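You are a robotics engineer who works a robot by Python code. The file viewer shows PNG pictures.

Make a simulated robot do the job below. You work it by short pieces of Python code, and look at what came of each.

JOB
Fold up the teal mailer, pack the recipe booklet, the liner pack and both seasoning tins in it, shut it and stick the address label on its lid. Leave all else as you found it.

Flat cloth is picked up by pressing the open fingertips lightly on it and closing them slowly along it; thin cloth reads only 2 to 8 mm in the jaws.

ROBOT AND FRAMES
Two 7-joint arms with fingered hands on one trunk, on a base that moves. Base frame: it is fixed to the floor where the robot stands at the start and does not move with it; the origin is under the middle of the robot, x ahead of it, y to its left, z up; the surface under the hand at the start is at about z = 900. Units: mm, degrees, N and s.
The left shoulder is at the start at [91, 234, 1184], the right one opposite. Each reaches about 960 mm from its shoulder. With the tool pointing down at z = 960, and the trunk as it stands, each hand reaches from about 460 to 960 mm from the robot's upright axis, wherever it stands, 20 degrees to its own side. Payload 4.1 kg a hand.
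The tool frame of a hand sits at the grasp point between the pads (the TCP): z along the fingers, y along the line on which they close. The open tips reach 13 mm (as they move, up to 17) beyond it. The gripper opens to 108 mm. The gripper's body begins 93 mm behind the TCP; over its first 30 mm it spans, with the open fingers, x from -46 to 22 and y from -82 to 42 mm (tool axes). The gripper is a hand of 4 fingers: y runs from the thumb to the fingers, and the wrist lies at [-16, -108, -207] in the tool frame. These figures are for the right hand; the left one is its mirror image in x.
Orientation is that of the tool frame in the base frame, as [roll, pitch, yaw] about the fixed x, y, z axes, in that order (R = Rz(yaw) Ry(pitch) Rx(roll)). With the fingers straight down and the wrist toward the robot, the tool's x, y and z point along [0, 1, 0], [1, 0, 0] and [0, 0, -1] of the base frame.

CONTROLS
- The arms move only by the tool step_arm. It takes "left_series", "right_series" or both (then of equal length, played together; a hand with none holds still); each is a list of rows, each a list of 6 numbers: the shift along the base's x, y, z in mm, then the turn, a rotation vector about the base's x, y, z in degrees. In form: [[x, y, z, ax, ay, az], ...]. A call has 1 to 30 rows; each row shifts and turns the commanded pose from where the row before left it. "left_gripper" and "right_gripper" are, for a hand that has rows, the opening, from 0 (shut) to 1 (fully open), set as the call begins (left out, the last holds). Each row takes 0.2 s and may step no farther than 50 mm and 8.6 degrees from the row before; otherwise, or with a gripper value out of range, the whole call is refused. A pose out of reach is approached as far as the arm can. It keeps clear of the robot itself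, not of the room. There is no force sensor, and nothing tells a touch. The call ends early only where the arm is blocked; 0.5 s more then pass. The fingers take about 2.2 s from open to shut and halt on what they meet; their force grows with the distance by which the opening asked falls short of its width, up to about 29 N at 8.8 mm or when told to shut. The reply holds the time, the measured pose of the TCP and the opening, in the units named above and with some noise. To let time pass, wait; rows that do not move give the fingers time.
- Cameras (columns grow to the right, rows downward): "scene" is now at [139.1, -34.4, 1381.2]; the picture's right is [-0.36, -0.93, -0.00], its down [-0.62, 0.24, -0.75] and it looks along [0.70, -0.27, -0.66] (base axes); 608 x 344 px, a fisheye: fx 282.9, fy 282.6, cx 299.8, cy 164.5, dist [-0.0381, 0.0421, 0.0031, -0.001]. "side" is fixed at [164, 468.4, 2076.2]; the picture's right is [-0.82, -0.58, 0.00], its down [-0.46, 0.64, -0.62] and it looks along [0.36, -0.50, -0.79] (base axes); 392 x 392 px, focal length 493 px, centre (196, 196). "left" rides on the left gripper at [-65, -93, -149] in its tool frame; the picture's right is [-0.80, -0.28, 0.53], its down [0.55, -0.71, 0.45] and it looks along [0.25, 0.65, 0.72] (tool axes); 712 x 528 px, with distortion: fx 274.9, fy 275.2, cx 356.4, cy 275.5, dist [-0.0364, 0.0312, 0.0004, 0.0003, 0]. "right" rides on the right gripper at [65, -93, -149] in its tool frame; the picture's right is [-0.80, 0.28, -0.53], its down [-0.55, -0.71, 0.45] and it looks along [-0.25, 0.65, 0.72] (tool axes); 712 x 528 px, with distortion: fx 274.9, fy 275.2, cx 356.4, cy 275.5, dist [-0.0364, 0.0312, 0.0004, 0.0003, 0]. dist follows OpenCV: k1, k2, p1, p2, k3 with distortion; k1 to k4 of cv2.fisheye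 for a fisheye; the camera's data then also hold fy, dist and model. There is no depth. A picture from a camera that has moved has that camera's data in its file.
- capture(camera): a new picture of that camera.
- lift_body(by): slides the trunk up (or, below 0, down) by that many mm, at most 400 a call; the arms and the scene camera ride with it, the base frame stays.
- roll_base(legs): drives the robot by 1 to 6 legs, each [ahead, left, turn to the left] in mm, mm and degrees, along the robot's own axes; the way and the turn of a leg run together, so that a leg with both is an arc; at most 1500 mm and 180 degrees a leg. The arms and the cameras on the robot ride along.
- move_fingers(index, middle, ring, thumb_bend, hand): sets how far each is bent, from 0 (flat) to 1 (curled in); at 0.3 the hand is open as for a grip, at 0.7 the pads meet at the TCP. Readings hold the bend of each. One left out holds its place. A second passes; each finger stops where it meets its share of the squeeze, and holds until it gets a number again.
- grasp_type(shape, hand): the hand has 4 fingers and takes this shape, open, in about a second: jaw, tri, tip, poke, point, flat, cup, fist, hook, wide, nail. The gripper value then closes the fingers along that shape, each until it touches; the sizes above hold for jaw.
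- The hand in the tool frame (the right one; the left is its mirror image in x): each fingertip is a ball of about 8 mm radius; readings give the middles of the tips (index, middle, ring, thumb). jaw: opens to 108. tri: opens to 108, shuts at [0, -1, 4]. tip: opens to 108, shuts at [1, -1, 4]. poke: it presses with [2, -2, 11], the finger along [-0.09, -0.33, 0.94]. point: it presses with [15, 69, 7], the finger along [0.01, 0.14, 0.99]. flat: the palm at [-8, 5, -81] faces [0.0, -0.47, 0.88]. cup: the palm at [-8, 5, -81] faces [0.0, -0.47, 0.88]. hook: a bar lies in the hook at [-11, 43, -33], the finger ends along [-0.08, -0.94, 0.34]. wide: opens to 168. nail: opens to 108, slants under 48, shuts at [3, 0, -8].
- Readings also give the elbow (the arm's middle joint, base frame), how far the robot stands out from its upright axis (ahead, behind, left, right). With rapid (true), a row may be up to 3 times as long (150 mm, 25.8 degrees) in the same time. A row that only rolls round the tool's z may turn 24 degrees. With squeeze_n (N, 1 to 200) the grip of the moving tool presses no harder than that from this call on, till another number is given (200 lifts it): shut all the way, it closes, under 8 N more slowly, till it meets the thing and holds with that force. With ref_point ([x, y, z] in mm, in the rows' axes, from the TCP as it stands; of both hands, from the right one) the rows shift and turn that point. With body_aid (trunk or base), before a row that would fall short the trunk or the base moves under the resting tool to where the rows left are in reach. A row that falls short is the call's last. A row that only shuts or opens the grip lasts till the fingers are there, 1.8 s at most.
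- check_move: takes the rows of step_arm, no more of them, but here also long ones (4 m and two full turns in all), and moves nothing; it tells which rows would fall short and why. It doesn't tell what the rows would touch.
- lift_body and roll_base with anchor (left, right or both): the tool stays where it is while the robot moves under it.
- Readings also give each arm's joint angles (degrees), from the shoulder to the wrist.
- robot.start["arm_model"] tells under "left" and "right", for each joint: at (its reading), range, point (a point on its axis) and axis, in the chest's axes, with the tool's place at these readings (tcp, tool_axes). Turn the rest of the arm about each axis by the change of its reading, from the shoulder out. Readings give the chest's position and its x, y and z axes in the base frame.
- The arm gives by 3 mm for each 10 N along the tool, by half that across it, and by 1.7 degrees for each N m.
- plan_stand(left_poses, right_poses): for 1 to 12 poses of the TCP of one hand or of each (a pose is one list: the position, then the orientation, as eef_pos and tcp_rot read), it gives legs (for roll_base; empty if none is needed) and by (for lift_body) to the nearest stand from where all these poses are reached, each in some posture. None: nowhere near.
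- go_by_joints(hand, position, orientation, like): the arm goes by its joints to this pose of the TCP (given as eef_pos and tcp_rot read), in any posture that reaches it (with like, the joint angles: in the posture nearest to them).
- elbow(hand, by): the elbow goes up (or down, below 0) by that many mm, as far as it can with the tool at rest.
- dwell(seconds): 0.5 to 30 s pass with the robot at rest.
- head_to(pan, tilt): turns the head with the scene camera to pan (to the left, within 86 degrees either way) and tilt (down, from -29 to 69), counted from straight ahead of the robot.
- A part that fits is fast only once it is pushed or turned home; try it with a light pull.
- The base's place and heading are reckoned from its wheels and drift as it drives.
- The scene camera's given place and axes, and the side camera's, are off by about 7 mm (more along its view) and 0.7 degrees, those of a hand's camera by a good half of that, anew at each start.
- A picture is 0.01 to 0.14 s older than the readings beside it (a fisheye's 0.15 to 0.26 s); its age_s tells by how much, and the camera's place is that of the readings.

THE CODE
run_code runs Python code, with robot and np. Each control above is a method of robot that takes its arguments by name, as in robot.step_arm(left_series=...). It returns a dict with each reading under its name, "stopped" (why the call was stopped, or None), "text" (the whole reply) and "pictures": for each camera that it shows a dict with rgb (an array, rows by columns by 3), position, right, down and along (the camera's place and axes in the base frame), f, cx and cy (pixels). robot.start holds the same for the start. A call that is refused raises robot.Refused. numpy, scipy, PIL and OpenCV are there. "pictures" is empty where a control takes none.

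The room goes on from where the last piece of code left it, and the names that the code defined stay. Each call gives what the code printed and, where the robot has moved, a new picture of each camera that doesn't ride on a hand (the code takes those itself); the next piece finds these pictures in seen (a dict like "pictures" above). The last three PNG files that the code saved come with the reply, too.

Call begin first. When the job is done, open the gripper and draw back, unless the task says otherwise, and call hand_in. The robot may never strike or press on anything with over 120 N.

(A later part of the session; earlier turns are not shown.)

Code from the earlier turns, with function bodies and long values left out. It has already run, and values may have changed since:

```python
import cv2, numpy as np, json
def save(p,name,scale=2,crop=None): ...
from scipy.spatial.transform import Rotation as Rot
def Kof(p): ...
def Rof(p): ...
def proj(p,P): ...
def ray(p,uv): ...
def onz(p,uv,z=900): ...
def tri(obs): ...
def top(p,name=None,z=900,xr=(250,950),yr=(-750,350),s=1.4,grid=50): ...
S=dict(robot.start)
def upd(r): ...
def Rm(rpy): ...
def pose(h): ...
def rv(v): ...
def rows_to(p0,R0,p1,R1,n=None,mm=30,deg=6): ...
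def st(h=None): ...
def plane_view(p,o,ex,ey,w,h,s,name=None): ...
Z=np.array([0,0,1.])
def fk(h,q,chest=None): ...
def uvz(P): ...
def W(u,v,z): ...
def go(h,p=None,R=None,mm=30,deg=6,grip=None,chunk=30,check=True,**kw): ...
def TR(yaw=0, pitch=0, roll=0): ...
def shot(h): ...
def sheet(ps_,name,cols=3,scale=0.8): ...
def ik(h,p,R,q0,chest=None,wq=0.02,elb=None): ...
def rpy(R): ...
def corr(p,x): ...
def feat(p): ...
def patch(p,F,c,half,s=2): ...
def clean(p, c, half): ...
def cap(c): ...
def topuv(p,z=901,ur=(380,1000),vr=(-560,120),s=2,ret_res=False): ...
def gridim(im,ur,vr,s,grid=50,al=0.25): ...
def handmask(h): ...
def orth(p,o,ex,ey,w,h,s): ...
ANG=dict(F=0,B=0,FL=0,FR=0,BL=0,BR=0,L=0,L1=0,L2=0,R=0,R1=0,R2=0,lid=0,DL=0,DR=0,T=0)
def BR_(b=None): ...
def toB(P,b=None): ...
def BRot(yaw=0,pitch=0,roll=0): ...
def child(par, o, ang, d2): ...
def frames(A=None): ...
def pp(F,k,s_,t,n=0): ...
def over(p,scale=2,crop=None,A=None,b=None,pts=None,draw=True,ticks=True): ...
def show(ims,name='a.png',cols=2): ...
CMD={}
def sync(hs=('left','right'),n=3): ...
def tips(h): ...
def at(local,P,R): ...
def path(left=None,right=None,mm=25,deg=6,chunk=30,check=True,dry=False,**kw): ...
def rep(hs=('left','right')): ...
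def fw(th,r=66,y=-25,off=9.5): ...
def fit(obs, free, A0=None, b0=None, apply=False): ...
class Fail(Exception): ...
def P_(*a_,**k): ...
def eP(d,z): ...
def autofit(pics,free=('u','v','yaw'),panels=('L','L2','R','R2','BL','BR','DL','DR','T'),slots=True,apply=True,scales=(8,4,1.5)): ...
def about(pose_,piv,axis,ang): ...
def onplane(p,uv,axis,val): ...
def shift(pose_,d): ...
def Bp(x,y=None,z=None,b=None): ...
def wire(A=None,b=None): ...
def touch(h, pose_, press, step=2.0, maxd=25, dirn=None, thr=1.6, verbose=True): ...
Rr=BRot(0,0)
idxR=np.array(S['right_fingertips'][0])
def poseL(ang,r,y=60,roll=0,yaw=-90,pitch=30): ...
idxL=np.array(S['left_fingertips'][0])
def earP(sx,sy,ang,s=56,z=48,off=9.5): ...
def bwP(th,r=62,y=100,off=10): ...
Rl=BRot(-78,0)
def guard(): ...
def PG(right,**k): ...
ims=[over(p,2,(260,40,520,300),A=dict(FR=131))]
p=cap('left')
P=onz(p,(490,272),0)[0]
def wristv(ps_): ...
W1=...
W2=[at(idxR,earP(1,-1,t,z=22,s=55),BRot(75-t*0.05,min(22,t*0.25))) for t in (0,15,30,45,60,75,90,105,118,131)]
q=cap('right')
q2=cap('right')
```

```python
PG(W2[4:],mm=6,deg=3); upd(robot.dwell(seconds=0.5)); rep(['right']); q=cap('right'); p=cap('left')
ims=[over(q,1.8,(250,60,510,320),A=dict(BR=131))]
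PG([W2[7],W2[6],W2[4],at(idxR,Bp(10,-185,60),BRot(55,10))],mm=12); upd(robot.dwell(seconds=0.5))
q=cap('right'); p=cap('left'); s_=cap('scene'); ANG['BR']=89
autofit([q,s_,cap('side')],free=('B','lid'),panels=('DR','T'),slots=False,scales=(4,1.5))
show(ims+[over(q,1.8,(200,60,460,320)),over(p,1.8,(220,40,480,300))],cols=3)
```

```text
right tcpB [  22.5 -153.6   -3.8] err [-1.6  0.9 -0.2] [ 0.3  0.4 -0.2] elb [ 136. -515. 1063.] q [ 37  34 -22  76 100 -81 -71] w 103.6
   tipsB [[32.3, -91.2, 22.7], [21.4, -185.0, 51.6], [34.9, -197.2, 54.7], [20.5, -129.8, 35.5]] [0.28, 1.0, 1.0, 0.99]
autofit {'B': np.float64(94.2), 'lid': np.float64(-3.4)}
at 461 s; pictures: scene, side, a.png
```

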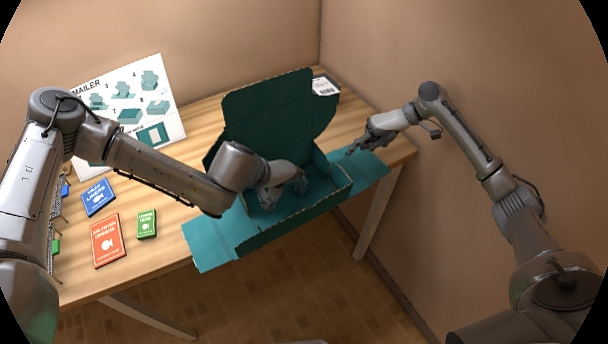

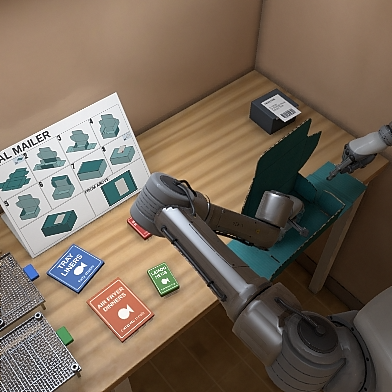

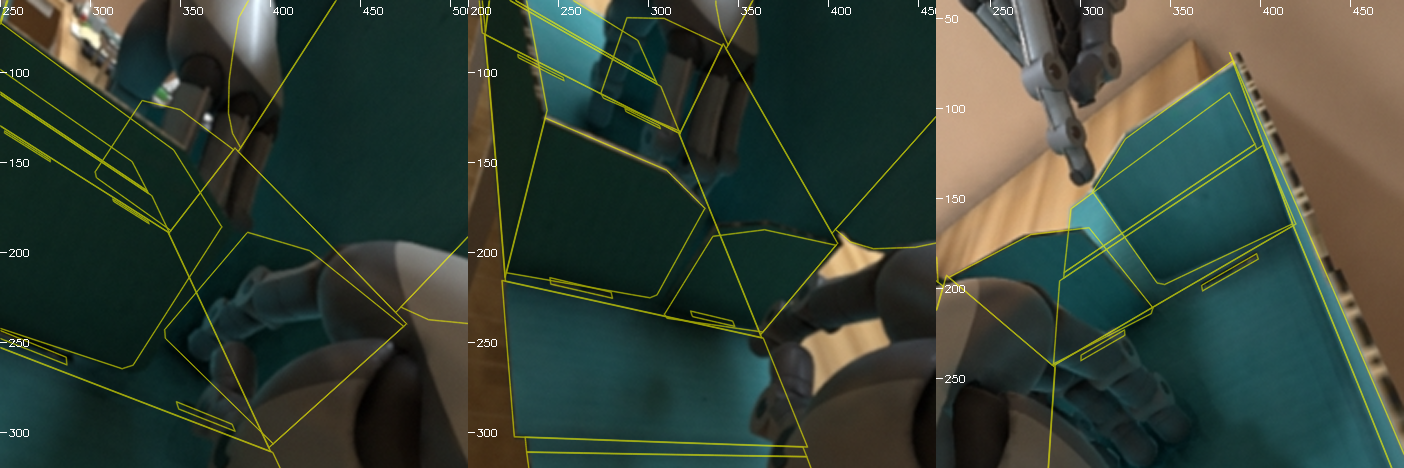

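```python
ANG.update(BR=88,B=90,lid=1)
P_(left=[(Bp(-4,15,30),BRot(-78,0)),(Bp(-8,15,125),BRot(-76,0)),(Bp(-40,250,130),BRot(-60,10))],mm=20)
upd(robot.grasp_type(shape='point',hand='left'))
PG([at(idxR,Bp(5,-180,125),BRot(45,5)),at(idxR,Bp(20,-60,130),BRot(15,3)),at(idxR,Bp(30,30,130),BRot(0,3))])
p=cap('left'); q=cap('right'); autofit([q,p],free=('u','v','yaw'),panels=('L','L2','R','R2'),scales=(4,1.5))
Rr=BRot(0,3)
P_(right=at(idxR,Bp(30,30,22),Rr),mm=20); sync()
P_(right=at(idxR,Bp(30,30,2),Rr),mm=5); upd(robot.dwell(seconds=0.5)); rep()
p=cap('left'); q=cap('right'); show([over(p,1.1),over(q,1.1)])
```

```text
CHECK 19 ['left hand would fall short: row 17, 18, 19 (row 17: joint 3, 4 at its end (1 is at the shoulder); short by 8.0 mm and 1.0 degrees; another posture of the arm reaches the last pose; with body_aid the robot looks for a place from which the rows are in reach)', 'left fingertips at the last pose, as now bent (base frame): [[417.0, -153.0, 1034.0], [435.0, -146.0, 1034.0], [451.0, -141.0, 1038.0], [400.0, -65.0, 1019.0]]']
Traceback (most recent call last):
  File "code68", line 3, in <module>
    P_(left=[(Bp(-4,15,30),BRot(-78,0)),(Bp(-8,15,125),BRot(-76,0)),(Bp(-40,250,130),BRot(-60,10))],mm=20)
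    ~~^^^^^^^^^^^^^^^^^^^^^^^^^^^^^^^^^^^^^^^^^^^^^^^^^^^^^^^^^^^^^^^^^^^^^^^^^^^^^^^^^^^^^^^^^^^^^^^^^^^^
  File "code25", line 4, in P_
    if not path(*a_,**k): raise Fail()
                          ^^^^^^^^^^^^
Fail
at 461 s; pictures: scene, side
```

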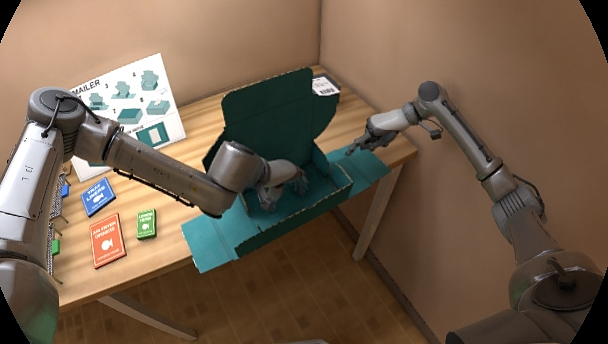

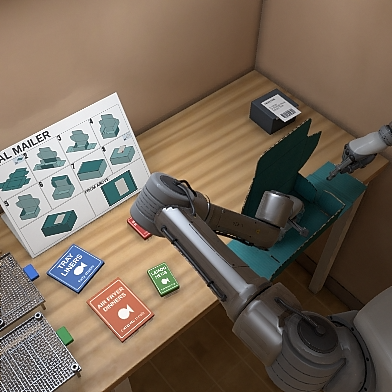

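```python
P_(left=[(Bp(-4,15,30),BRot(-78,0)),(Bp(-8,15,125),BRot(-76,0))],mm=20)
r=upd(robot.roll_base(legs=[[-70,0,4]],anchor='both')); print(r['stopped'],S['robot x, y, heading']); sync(); rep()
P_(left=(Bp(-40,250,130),BRot(-60,10)),mm=20)
upd(robot.grasp_type(shape='point',hand='left'))
PG([at(idxR,Bp(5,-180,125),BRot(45,5)),at(idxR,Bp(20,-60,130),BRot(15,3)),at(idxR,Bp(30,30,130),BRot(0,3))])
p=cap('left'); q=cap('right'); autofit([q,p],free=('u','v','yaw'),panels=('L','L2','R','R2'),scales=(6,3,1.5))
Rr=BRot(0,3)
P_(right=at(idxR,Bp(30,30,22),Rr),mm=20); sync()
P_(right=at(idxR,Bp(30,30,2),Rr),mm=5); upd(robot.dwell(seconds=0.5)); rep()
p=cap('left'); q=cap('right'); show([over(p,1.1),over(q,1.1)])
```

```text
None [-86.7, 35.6, -31.5]
left tcpB [ -5.1  16.8 123.2] err [-0.  0.  0.] [0. 0. 0.] elb [ 430.  162. 1422.] q [ 104   35 -119  107   44  -21   76] w 76.1
   tipsB [[-2.6, -29.1, 119.4], [16.5, -24.3, 118.7], [32.1, -20.9, 123.4], [-11.5, 61.3, 119.8]] [0.42, 0.42, 0.42, 0.42]
right tcpB [ -16.9 -248.7   47.2] err [-0.  0.  0.] [-0. -0.  0.] elb [  88. -533. 1118.] q [ 41  45 -20  74  94 -80 -60] w 0.0
   tipsB [[11.0, -185.8, 59.7], [-18.3, -269.1, 107.5], [-7.6, -283.6, 111.8], [-8.8, -218.9, 81.3]] [0.27, 1.0, 1.0, 0.99]
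autofit {'u': np.float64(482.6), 'v': np.float64(-249.4), 'yaw': np.float64(3.8)}
left tcpB [-43.9 250.3 131.6] err [-1.3 -1.  -1.2] [ 0. -0. -0.] elb [ 374.  432. 1354.] q [  80   74 -112  141    5  -40   89] w 103.6
   tipsB [[-23.5, 186.2, 143.1], [-43.3, 271.8, 190.1], [-31.6, 281.9, 197.3], [-39.2, 220.1, 166.2]] [0.28, 0.99, 1.0, 0.99]
right tcpB [-36.9  14.1   2.5] err [ 1.1 -0.3  4.2] [-0.1 -1.1  0.1] elb [  48. -436.  997.] q [ 26  29 -47 116  13 -77  42] w 103.5
   tipsB [[31.2, 29.2, 9.0], [-47.8, 3.9, 64.4], [-52.8, -13.3, 69.4], [-4.5, 25.1, 33.2]] [0.27, 1.0, 1.0, 0.99]
at 483 s; pictures: scene, side, a.png
```

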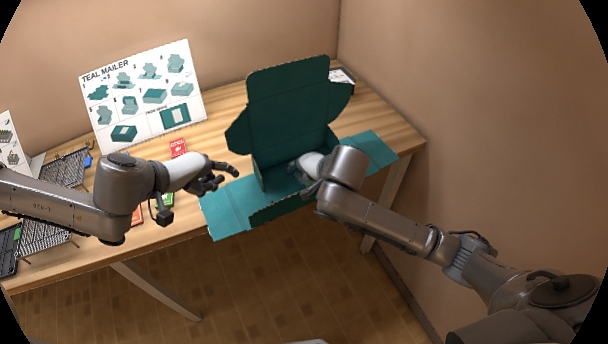

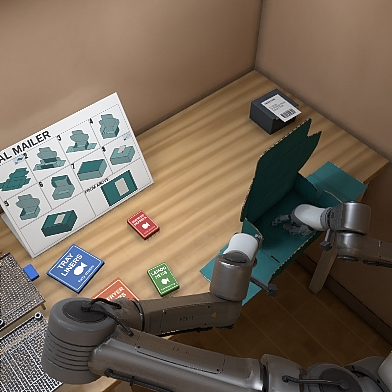

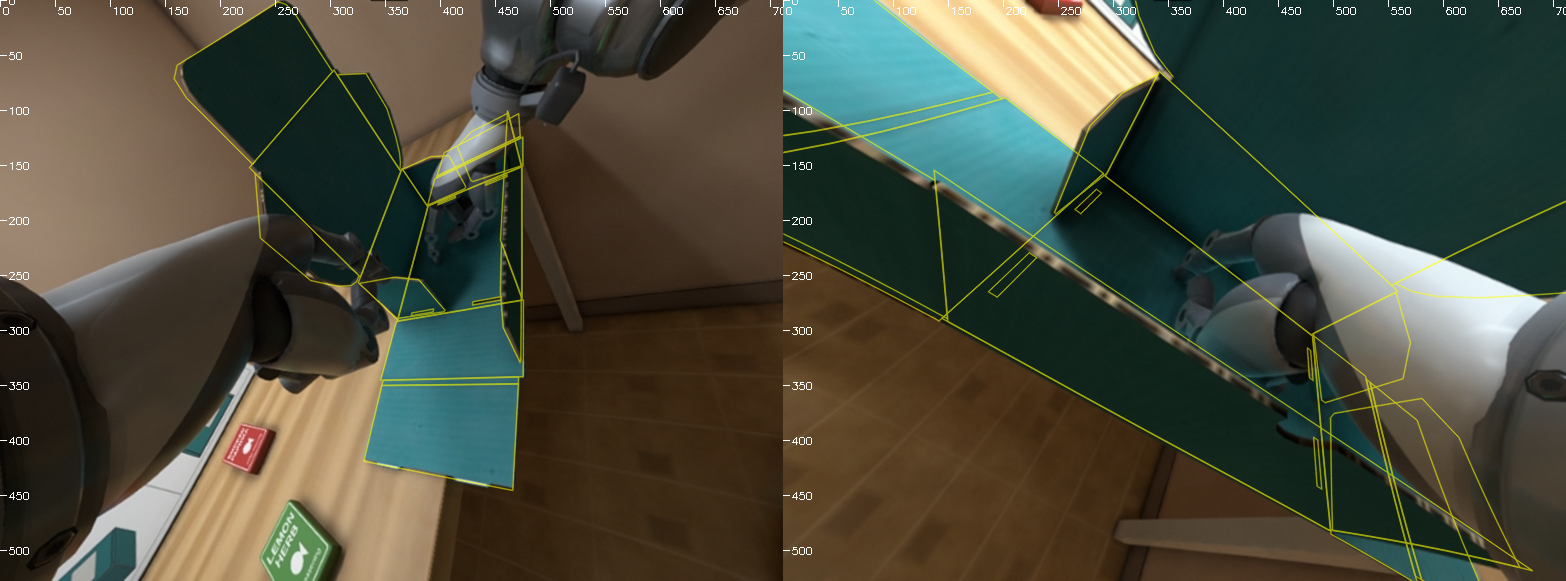

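```python
ANG['F']=83
P_(left=[at(idxL,Bp(-110,215,110),BRot(-50,18)),at(idxL,Bp(-112,205,40),BRot(-45,20)),at(idxL,Bp(-110,174,24),BRot(-45,20))],mm=20)
WL=[at(idxL,earP(-1,1,t,z=23+t*0.02,s=54),BRot(-45-t*0.23,21)) for t in (0,15,30,45,60,75,90,105,118,131)]
P_(left=WL,mm=6,deg=3); upd(robot.dwell(seconds=0.5)); rep(['left'])
q=cap('right'); ims=[over(q,1.5,(60,40,460,360),A=dict(FL=131))]
P_(left=[WL[7],WL[6],WL[4],at(idxL,Bp(-20,215,90),BRot(-70,15))],mm=12); upd(robot.dwell(seconds=0.5))
p=cap('left'); q=cap('right'); ANG['FL']=89
show(ims+[over(q,1.5,(60,40,460,360)),over(p,1.5,(220,100,620,420))],cols=3)
```

```text
CHECK 12 ['left hand would fall short: row 4, 5, 6 (row 4: joint 3, 4 at its end (1 is at the shoulder); short by 7.0 mm and 1.0 degrees; another posture of the arm reaches the last pose; with body_aid the robot looks for a place from which the rows are in reach)', 'left fingertips at the last pose, as now bent (base frame): [[328.0, -171.0, 923.0], [297.0, -81.0, 955.0], [308.0, -69.0, 960.0], [308.0, -135.0, 939.0]]']
Traceback (most recent call last):
  File "code70", line 3, in <module>
    P_(left=[at(idxL,Bp(-110,215,110),BRot(-50,18)),at(idxL,Bp(-112,205,40),BRot(-45,20)),at(idxL,Bp(-110,174,24),BRot(-45,20))],mm=20)
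    ~~^^^^^^^^^^^^^^^^^^^^^^^^^^^^^^^^^^^^^^^^^^^^^^^^^^^^^^^^^^^^^^^^^^^^^^^^^^^^^^^^^^^^^^^^^^^^^^^^^^^^^^^^^^^^^^^^^^^^^^^^^^^^^^^^^
  File "code25", line 4, in P_
    if not path(*a_,**k): raise Fail()
                          ^^^^^^^^^^^^
Fail
at 483 s; pictures: scene, side
```

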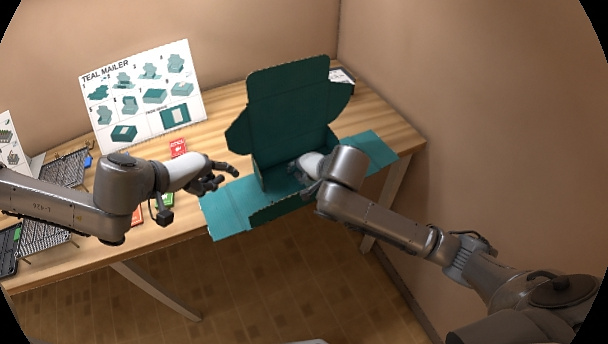

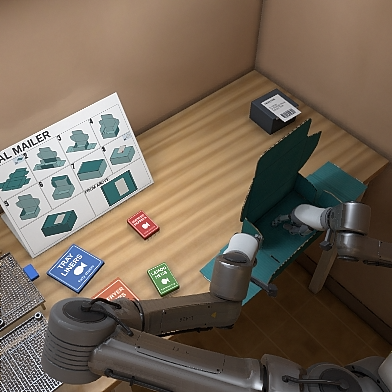

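```python
upd(robot.elbow(hand='left',by=-80))
P_(left=[at(idxL,Bp(-110,215,110),BRot(-75,15)),at(idxL,Bp(-112,205,40),BRot(-72,20)),at(idxL,Bp(-110,174,24),BRot(-72,20))],mm=20)
WL=[at(idxL,earP(-1,1,t,z=23+t*0.02,s=54),BRot(-72-t*0.05,21)) for t in (0,15,30,45,60,75,90,105,118,131)]
P_(left=WL,mm=6,deg=3); upd(robot.dwell(seconds=0.5)); rep(['left'])
q=cap('right'); ims=[over(q,1.5,(60,40,460,360),A=dict(FL=131))]
P_(left=[WL[7],WL[6],WL[4],at(idxL,Bp(-20,215,90),BRot(-75,15))],mm=12); upd(robot.dwell(seconds=0.5))
p=cap('left'); q=cap('right'); ANG['FL']=89
show(ims+[over(q,1.5,(60,40,460,360)),over(p,1.5,(220,100,620,420))],cols=3)
```

```text
left tcpB [-35.2 151.5   1.9] err [-3.5 -4.3  0.9] [0.  0.  0.4] elb [ 371.  392. 1164.] q [ 49  55 -89 112 -10 -18  74] w 0.0
   tipsB [[-37.4, 86.8, 26.6], [-30.2, 182.3, 55.8], [-16.2, 189.6, 62.4], [-41.7, 128.4, 41.3]] [0.28, 0.99, 1.0, 0.98]
at 500 s; pictures: scene, side, a.png
```

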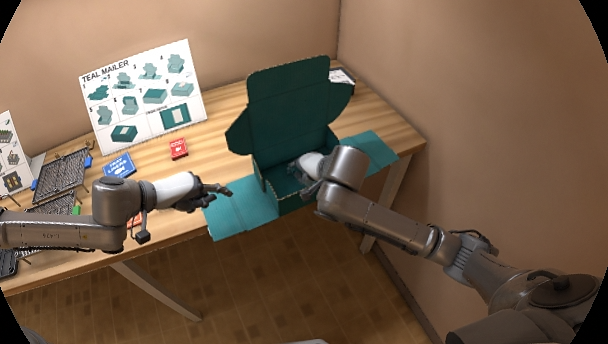

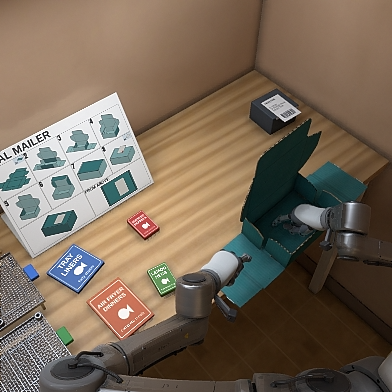

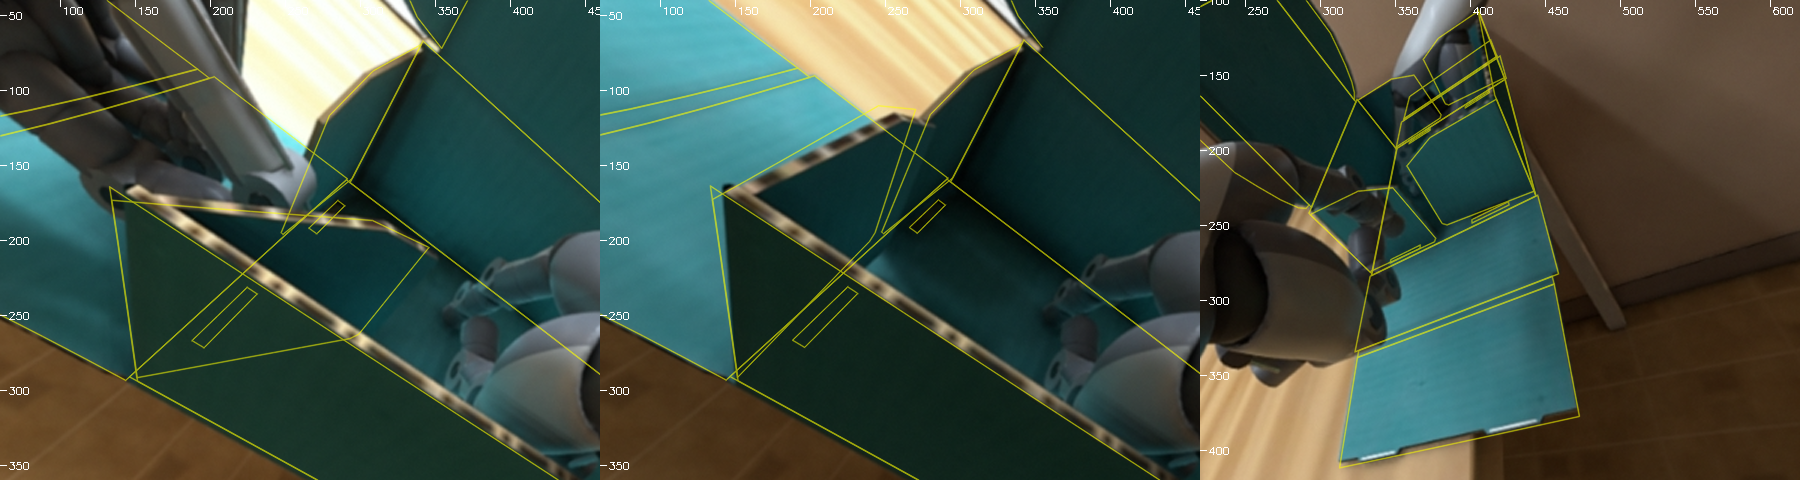

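```python
ANG['FL']=93
P_(left=at(idxL,Bp(20,260,150),BRot(-85,25)))
upd(robot.grasp_type(shape='flat',hand='left')); upd(robot.dwell(seconds=0.5)); print(S['left_fingertips'],S['left_bend'])
for b in (0.0,0.2,0.4,0.55,0.7,0.85):
    upd(robot.move_fingers(thumb_bend=b,hand='left')); upd(robot.dwell(seconds=0.5)); print(b,S['left_fingertips'][3],S['left_bend'])
upd(robot.grasp_type(shape='cup',hand='left')); upd(robot.dwell(seconds=0.5)); print('cup',S['left_fingertips'],S['left_bend'])
upd(robot.grasp_type(shape='flat',hand='left')); upd(robot.dwell(seconds=0.5)); print(S['left_fingertips'],S['left_bend'])
sync(('left',))
s_=cap('scene'); sd=cap('side'); p=cap('left')
autofit([p,s_,sd],free=('B','lid','DL'),panels=('DR','DL','T'),slots=False,scales=(4,1.5))
```

```text
[[-12.5, 104.4, -27.3], [11.8, 115.1, -21.0], [34.4, 105.4, -26.1], [-13.6, 54.4, -30.2]] [0.0, 0.0, 0.0, 0.3]
0.0 [10.0, -79.1, -6.1] [0.0, 0.0, 0.0, 0.13]
0.2 [7.4, -69.3, -1.7] [0.0, 0.0, 0.0, 0.24]
0.4 [6.9, -57.8, 1.8] [0.0, 0.0, 0.0, 0.3]
0.55 [4.9, -45.9, 5.2] [0.0, 0.0, 0.0, 0.25]
0.7 [0.4, -14.2, 4.9] [0.0, 0.0, 0.0, 0.35]
0.85 [-6.8, 19.6, -12.5] [0.0, 0.0, 0.0, 0.86]
cup [[-20.9, 105.5, -28.6], [9.4, 118.9, -25.8], [40.7, 109.5, -29.7], [-9.5, 37.6, -15.3]] [0.0, 0.0, 0.0, 0.76]
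[[-12.5, 104.1, -26.3], [10.8, 113.9, -20.5], [35.8, 105.8, -26.1], [-13.5, 52.3, -30.2]] [0.0, 0.0, 0.0, 0.3]
autofit {'B': np.float64(89.1), 'lid': np.float64(3.3), 'DL': np.float64(27.4)}
at 517 s; pictures: scene, side
```

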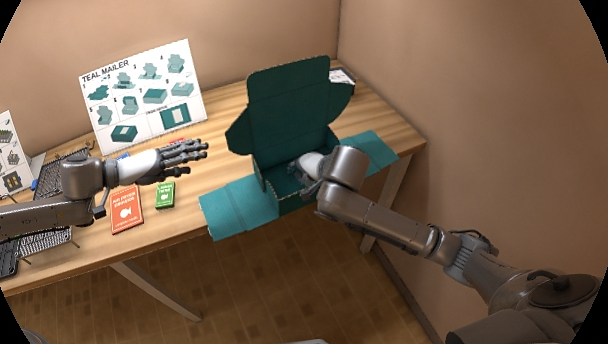

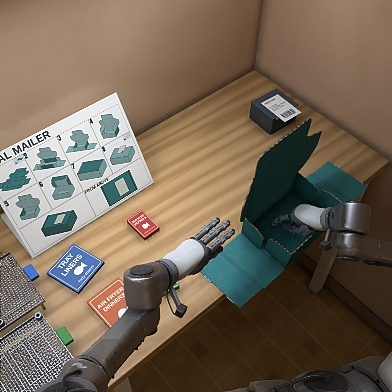

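```python
def keyR(g):
    t=np.radians(g); f=np.array([-np.sin(t),-np.cos(t),0]); n=np.array([-np.cos(t),np.sin(t),0]); y=0.8*f-0.6*n; z=0.6*f+0.8*n
    return BR_()@np.array([np.cross(y,z),y,z]).T
midL=np.array([11.5,114,-21]); Yb=BR_()[:,1]
WK=[at(midL,Bp(60,250,170),rv(-Yb*-40)@BRot(-88,33)),at(midL,Bp(97,225,148),keyR(0)),at(midL,Bp(97,85,146),keyR(0))]
print(np.degrees(Rot.from_matrix(WK[0][1]@keyR(0).T).magnitude()),np.degrees(Rot.from_matrix(BRot(-88,33)@keyR(0).T).magnitude()))
print(path(left=WK+[at(midL,Bp(88,90,146),keyR(34))],dry=True))
print(toB(WK[1][0]+WK[1][1]@np.array([16,-108,-207])))
```

```text
50.10988801957985 90.01525508049163
True
[112.6 514.2 143.5]
at 517 s; pictures: scene, side
```

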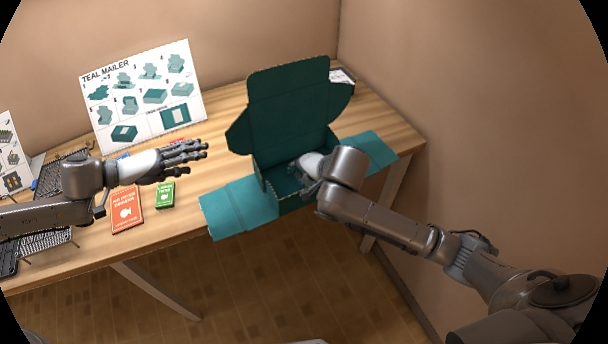

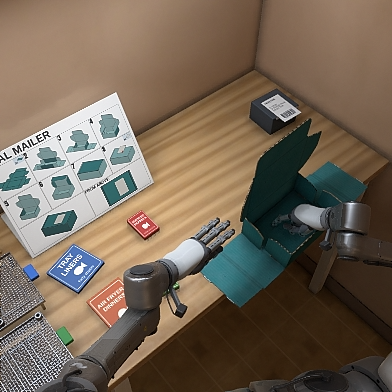

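```python
P_(left=WK[:2],mm=20,chunk=6); upd(robot.move_fingers(thumb_bend=0.7,hand='left')); rep(['left'])
P_(left=WK[2],mm=15); p=cap('left')
upd(robot.move_fingers(thumb_bend=0.85,hand='left')); upd(robot.grasp_type(shape='flat',hand='left')); upd(robot.dwell(seconds=0.5)); rep(['left'])
p2=cap('left'); show([over(p,1.1),over(p2,1.1)])
```

```text
left tcpB [ 11.8 303.3 159.3] err [-0.  -0.3 -0.2] [-0.1 -0.1 -0.2] elb [ 360.  452. 1256.] q [  58   70 -102   93   26   61  123] w 93.5
   tipsB [[95.0, 235.6, 172.2], [96.3, 224.3, 148.9], [96.0, 234.1, 123.9], [10.1, 303.0, 160.6]] [0.0, 0.0, 0.0, 0.81]
left tcpB [ 12.9 163.7 156.8] err [ 1.1  0.1 -0.7] [-0.1 -0.2  0. ] elb [ 402.  372. 1216.] q [ 61  56 -97  91  31  48 123] w 0.0
   tipsB [[96.8, 96.0, 168.3], [97.7, 84.9, 146.3], [97.4, 94.8, 121.3], [75.3, 138.7, 171.5]] [0.0, 0.0, 0.0, 0.3]
at 528 s; pictures: scene, side, a.png
```

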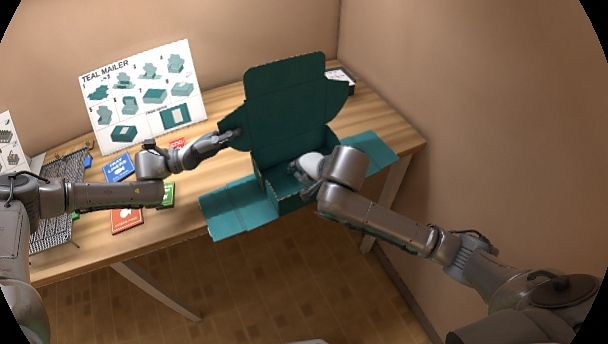

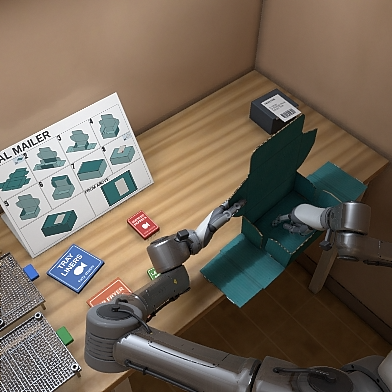

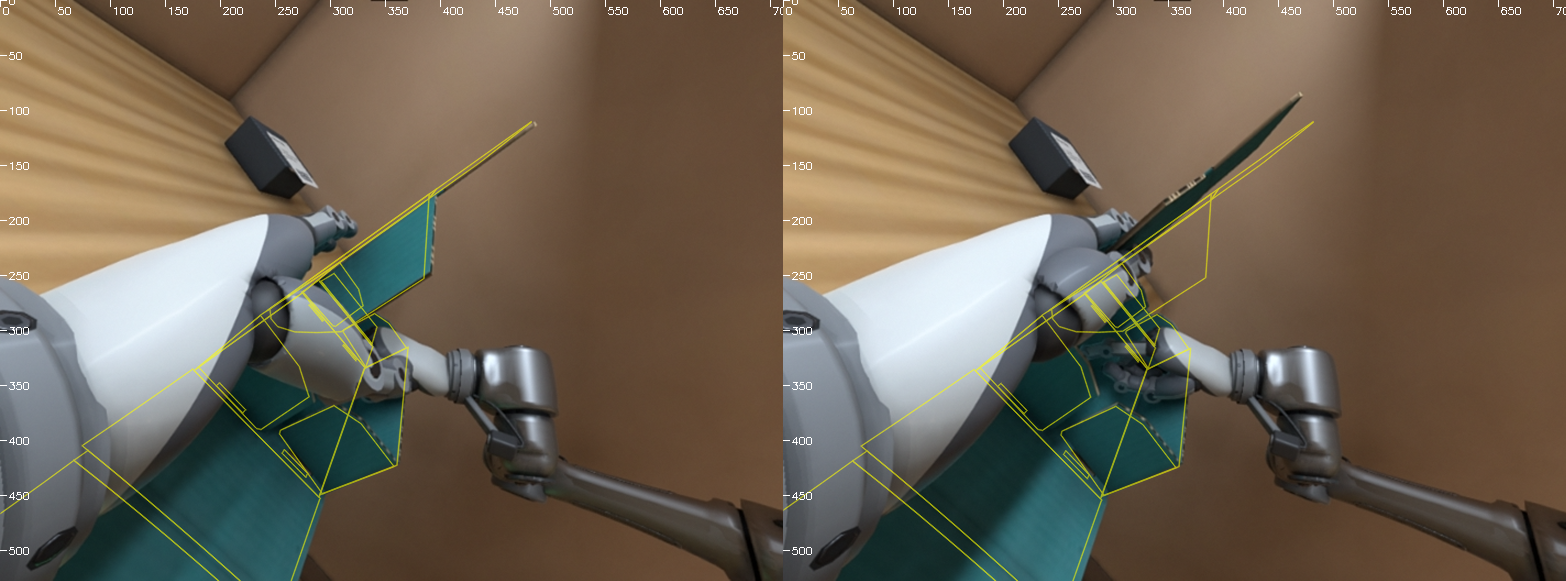

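```python
P_(left=[at(midL,Bp(92,86,146),keyR(8)),at(midL,Bp(88,88,146),keyR(19))],mm=10,deg=2.5); upd(robot.dwell(seconds=0.5)); rep(['left'])
p=cap('left'); sd=cap('side')
P_(left=[at(midL,Bp(92,86,146),keyR(2))],mm=10,deg=3)
upd(robot.move_fingers(thumb_bend=0.7,hand='left'))
P_(left=[at(midL,Bp(97,90,146),keyR(0)),at(midL,Bp(97,215,148),keyR(0))],mm=15); upd(robot.dwell(seconds=0.5))
p2=cap('left'); s_=cap('scene'); sd2=cap('side'); ANG['DL']=0
autofit([p2,s_,sd2],free=('B','lid','DL'),panels=('DR','DL','T'),slots=False,scales=(8,4,1.5))
show([over(p,1.1,A=dict(DL=-26)),over(p2,1.1)])
```

```text
left tcpB [ 33.6 189.5 156.6] err [ 0.6 -0.6 -0.9] [0.1 0.1 0.2] elb [ 426.  305. 1222.] q [  68   46 -107   66   21   78  135] w 103.7
   tipsB [[96.5, 98.4, 169.1], [89.8, 87.1, 145.7], [91.3, 97.1, 120.6], [80.1, 148.0, 169.6]] [0.0, 0.0, 0.0, 0.3]
autofit {'B': np.float64(86.0), 'lid': np.float64(5.9), 'DL': np.float64(0.9)}
at 537 s; pictures: scene, side, a.png
```

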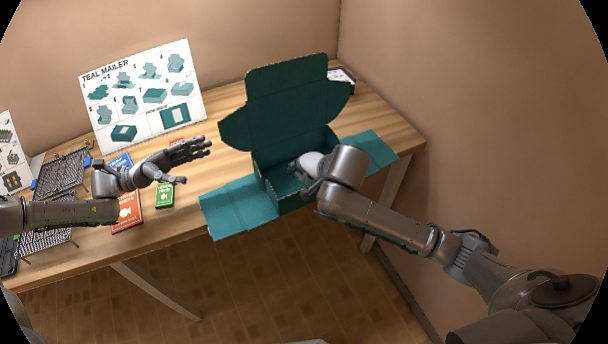

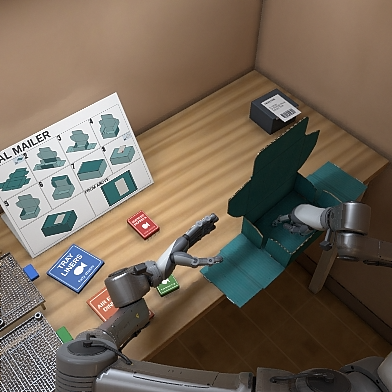

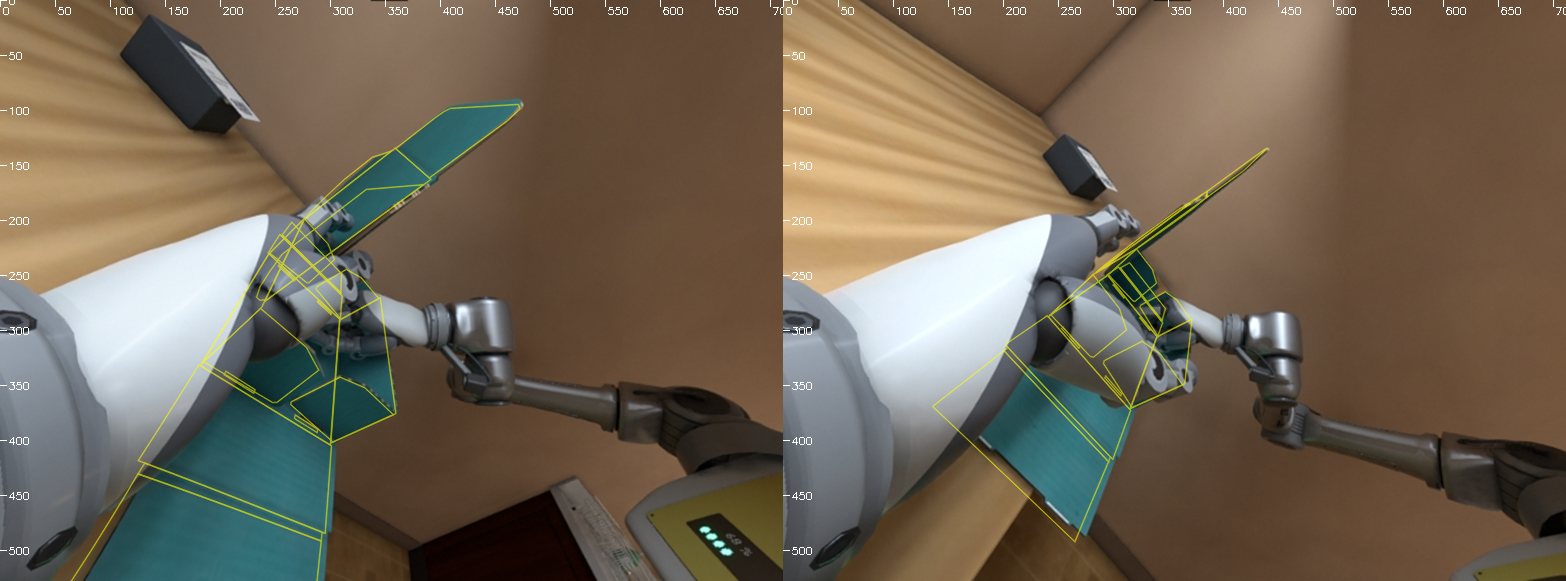

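```python
P_(left=[at(midL,Bp(60,260,170),rv(-Yb*-40)@BRot(-88,33)),at(midL,Bp(-40,270,140),BRot(-70,28))],mm=25,chunk=8)
upd(robot.grasp_type(shape='flat',hand='left'))
iL=np.array([-12.5,104.4,-27])
def sideP(al,sy=1,r=70,x=-45,off=10):
    t=np.radians(al); return Bp(x,sy*(121.5+r*np.cos(t)+off*np.sin(t)),r*np.sin(t)-off*np.cos(t))
Rl=BRot(-12,36)
WA=[at(iL,Bp(-120,215,60),BRot(-35,28)),at(iL,Bp(-125,192,-20),Rl),at(iL,Bp(-50,192,-20),Rl)]
WB=[at(iL,sideP(t,x=-50+t*0.2),BRot(-12,36-t*0.06)) for t in (0,15,30,45,60,75,85,91)]
print(path(left=WA+WB,dry=True))
P_(right=shift(CMD['right'],-1.5*Z),check=False)
P_(left=WA,mm=20,chunk=8); sync(('left',),1); rep(['left']); p=cap('left')
P_(left=WB[:4],mm=6); upd(robot.dwell(seconds=0.5)); rep(); p2=cap('left'); q=cap('right')
show([over(p,0.9),over(p2,0.9,A=dict(L=45)),over(q,0.9,A=dict(L=45))],cols=3)
```

```text
True
left tcpB [-115.5  219.8 -104.6] err [0. 0. 0.] [-0. -0. -0.] elb [-18. 295. 920.] q [-15  12 -49  99 -78 -54  89] w 103.6
   tipsB [[-51.9, 192.9, -21.2], [-33.8, 212.8, -20.2], [-39.6, 239.4, -21.8], [-92.5, 200.9, -48.9]] [0.0, 0.0, 0.0, 0.3]
left tcpB [-110.7  204.3  -38.1] err [-1.5 -1.  -0.6] [-0.  -0.1  0.5] elb [ 18. 290. 916.] q [ -9  12 -54 110 -66 -65  74] w 0.2
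   tipsB [[-43.1, 177.8, 41.6], [-26.1, 199.1, 42.9], [-31.6, 224.2, 41.6], [-85.1, 185.2, 16.4]] [0.0, 0.0, 0.0, 0.3]
right tcpB [-36.7  14.9   2.3] err [1.3 0.5 5.5] [ 0.  -1.4  0.1] elb [  55. -441.  996.] q [ 26  29 -47 116  13 -76  42] w 103.7
   tipsB [[31.1, 29.6, 7.9], [-48.0, 4.5, 64.1], [-53.0, -12.6, 69.0], [-4.5, 25.8, 33.2]] [0.28, 1.0, 1.0, 0.99]
at 553 s; pictures: scene, side, a.png
```

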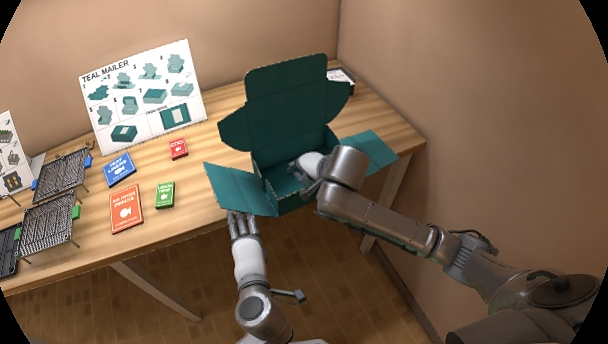

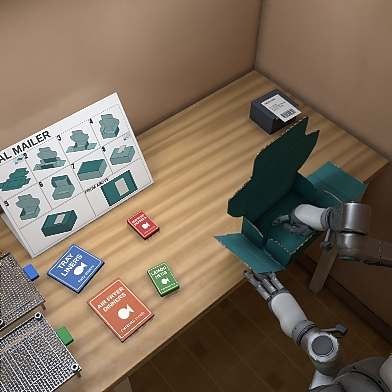

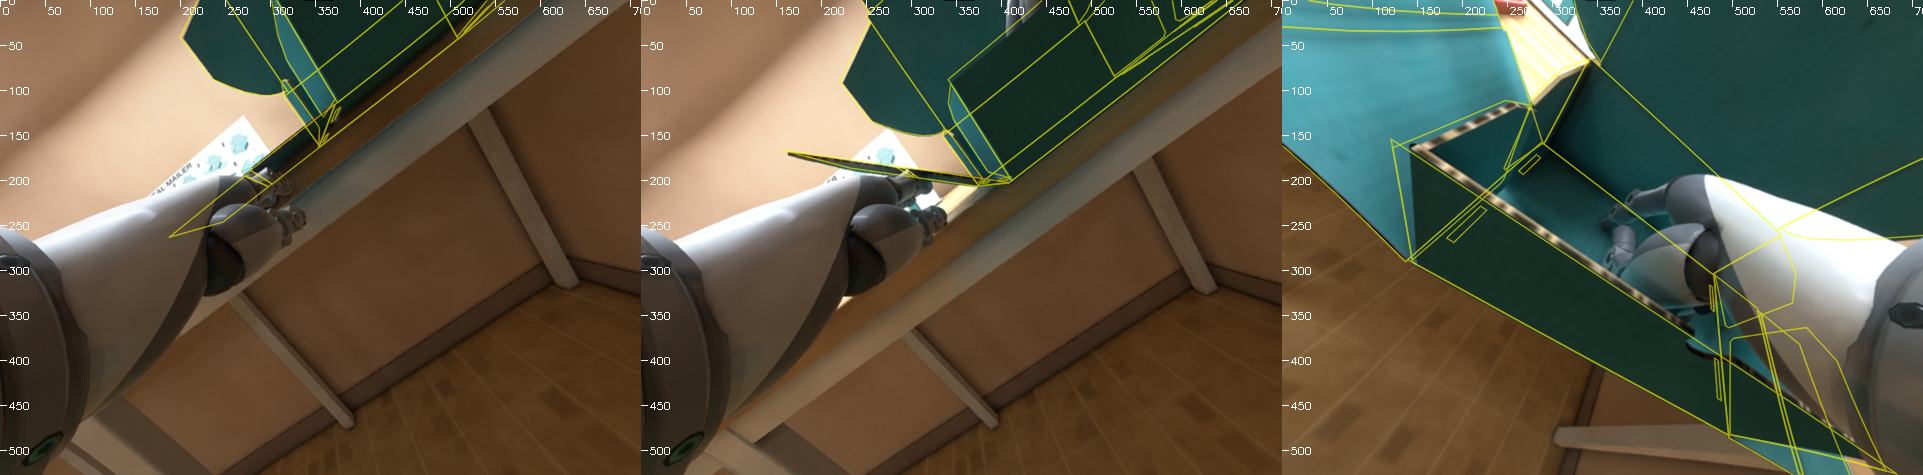

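```python
P_(left=WB[4:],mm=6); upd(robot.dwell(seconds=0.5)); rep(); p=cap('left'); q=cap('right')
ims=[over(p,1,A=dict(L=90)),over(q,1,A=dict(L=90))]
P_(left=[WB[5],WB[4],WB[3],at(iL,Bp(-110,205,45),BRot(-20,33))],mm=12); upd(robot.dwell(seconds=0.5))
p=cap('left'); q=cap('right'); s_=cap('scene'); sd=cap('side'); ANG['L']=54
autofit([s_,sd,p],free=('L','L1'),panels=('L','L2'),slots=False,scales=(8,4,1.5))
show(ims+[over(p,1),over(s_,2,(140,20,420,284))])
```

```text
left tcpB [-103.5  157.    -5.9] err [ 0.3 -1.3  0.2] [-0.1 -0.1  0.5] elb [ 54. 234. 912.] q [ -2   6 -56 111 -60 -74  67] w 103.6
   tipsB [[-33.2, 130.0, 70.2], [-15.2, 151.0, 71.1], [-20.7, 176.2, 70.2], [-75.4, 137.5, 47.2]] [0.01, 0.0, 0.0, 0.3]
right tcpB [-37.1  14.9   2.3] err [0.9 0.5 5.5] [ 0.  -1.4  0.1] elb [  51. -437.  998.] q [ 26  29 -47 116  13 -76  42] w 0.0
   tipsB [[30.7, 29.6, 7.9], [-48.4, 4.4, 64.1], [-53.4, -12.7, 69.0], [-4.9, 25.8, 33.2]] [0.27, 1.0, 1.0, 0.99]
autofit {'L': np.float64(52.0), 'L1': np.float64(4.6)}
at 560 s; pictures: scene, side, a.png
```

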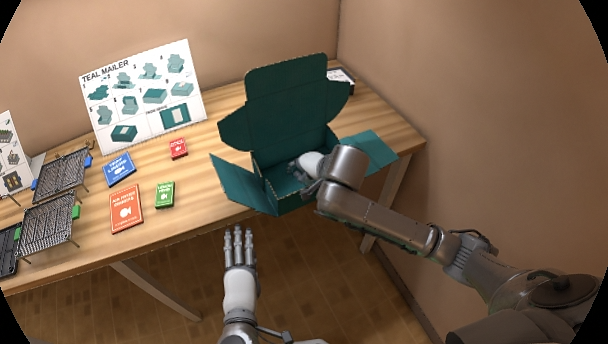

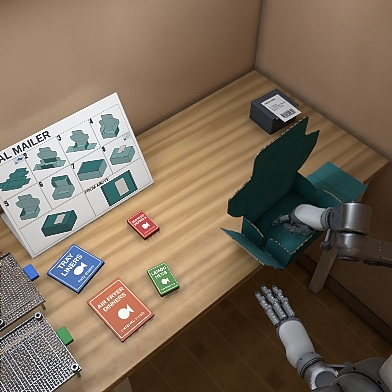

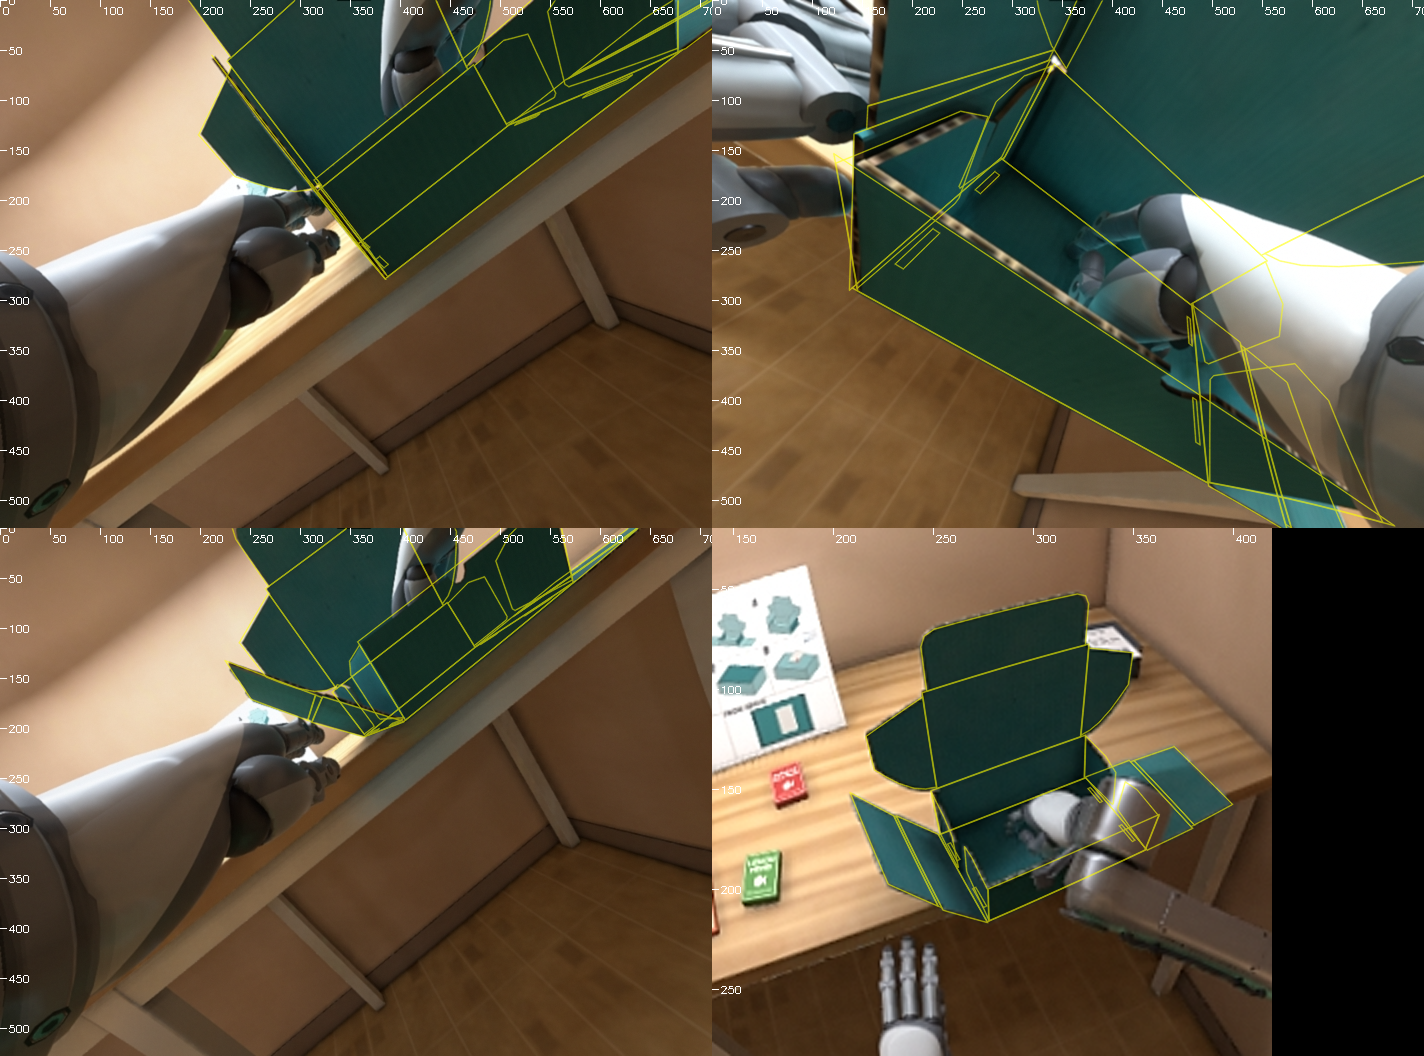

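```python
ANG.update(L=53,L1=2,L2=0)
Rr=BRot(0,3)
P_(right=[at(idxR,Bp(30,30,18),Rr),at(idxR,Bp(28,-18,18),Rr),at(idxR,Bp(28,-18,1),Rr)],mm=8)
P_(left=[at(iL,Bp(-110,270,90),BRot(-45,35)),at(iL,Bp(-30,280,150),BRot(-85,40))],mm=25,chunk=8)
upd(robot.grasp_type(shape='jaw',hand='left'))
def Pfing(psi,s=45,off=9.5,al=90):
    t=np.radians(psi); v_=np.array([0,83.5])+6.5*np.array([-np.sin(t/2),np.cos(t/2)])+s*np.array([-np.sin(t),np.cos(t)])+off*np.array([np.cos(t),np.sin(t)])
    c,s_=np.cos(np.radians(90-al)),np.sin(np.radians(90-al))
    return np.array([121.5+c*v_[0]+s_*v_[1],-s_*v_[0]+c*v_[1]])
def jawpose(pf,pt,sy=1,x=-8,yawoff=0):
    d=pf-pt; sep=np.linalg.norm(d); pit=np.degrees(np.arctan2(d[1],-d[0])); c=(pf+pt)/2
    R=BRot(-90*sy+yawoff,pit); return at([0,0,3.5],Bp(x,sy*c[0],c[1]),R),float(np.clip((sep-15.5)/108,0,1))
def thumb_for(pf,pit,sep): return pf+sep*np.array([np.cos(np.radians(pit)),-np.sin(np.radians(pit))])
SEQ=[]
for al in (44,53,65,78,90): pf=Pfing(0,al=al); SEQ.append((pf,thumb_for(pf,48+(al-44)*0.1,84)))
for psi in (15,30,45): pf=Pfing(psi); SEQ.append((pf,thumb_for(pf,53,84)))
for psi,zt in ((60,53),(75,53),(90,52),(105,50),(120,48),(135,45),(150,42),(162,40),(172,39),(180,38)): SEQ.append((Pfing(psi),np.array([131.5,zt])))
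JP=[jawpose(*s) for s in SEQ]
for s,j in zip(SEQ,JP): print(s[0].round(),s[1].round(),round(j[1],2),toB(j[0][0]+j[0][1]@np.array([16,-108,-207])).round())
print(path(left=[j[0] for j in JP],dry=True))
P_(left=shift(JP[0][0],Bp(0,15,15)-Bp(0,0,0)),left_gripper=JP[0][1],mm=20); sync(('left',),2)
p=cap('left'); q=cap('right'); s_=cap('scene'); autofit([q,p,s_],free=('u','v','yaw'),panels=('L','L2','R','R2','DL','DR','T'),scales=(4,1.5),apply=False); rep()
show([over(p,1.1),over(q,1.1)])
```

```text
[225.  87.] [281.  25.] 0.63 [  8. 482. 116.]
[210. 102.] [266.  39.] 0.63 [  8. 468. 127.]
[187. 118.] [241.  54.] 0.63 [  8. 445. 138.]
[159. 130.] [211.  64.] 0.63 [  8. 417. 144.]
[131. 135.] [182.  68.] 0.63 [  8. 389. 144.]
[118. 136.] [169.  69.] 0.63 [  8. 377. 143.]
[106. 133.] [156.  66.] 0.63 [  8. 364. 140.]
[ 94. 128.] [144.  61.] 0.63 [  8. 352. 135.]
[ 84. 120.] [132.  53.] 0.62 [  8. 342. 120.]
[ 77. 109.] [132.  53.] 0.59 [  8. 330. 151.]
[72. 98.] [132.  52.] 0.55 [  8. 315. 176.]
[70. 85.] [132.  50.] 0.51 [  8. 299. 196.]
[72. 72.] [132.  48.] 0.45 [  8. 282. 214.]
[77. 61.] [132.  45.] 0.38 [  8. 267. 225.]
[84. 51.] [132.  42.] 0.3 [  8. 254. 233.]
[92. 45.] [132.  40.] 0.22 [  8. 244. 239.]
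[99. 41.] [132.  39.] 0.15 [  8. 234. 244.]
[106.  38.] [132.  38.] 0.1 [  8. 231. 247.]
True
autofit {'u': np.float64(480.5), 'v': np.float64(-251.3), 'yaw': np.float64(4.1)}
left tcpB [ -7.3 270.4  72.8] err [ 0.   0.1 -0. ] [-0.  0.  0.] elb [ 187.  439. 1012.] q [  6  43 -21  96 -51  47  90] w 68.8
   tipsB [[-15.3, 240.2, 101.4], [3.2, 238.4, 101.3], [21.0, 241.6, 105.2], [-3.8, 295.9, 39.7]] [0.45, 0.44, 0.45, 0.45]
right tcpB [-38.2 -32.5   2.2] err [1.8 1.1 4.9] [-0.1 -1.4 -0.1] elb [  34. -466. 1010.] q [ 25  34 -43 116  18 -72  39] w 0.1
   tipsB [[29.8, -17.9, 7.2], [-49.5, -42.8, 64.0], [-54.6, -59.9, 68.9], [-5.9, -21.7, 33.1]] [0.28, 1.0, 1.0, 0.99]
at 571 s; pictures: scene, side, a.png
```

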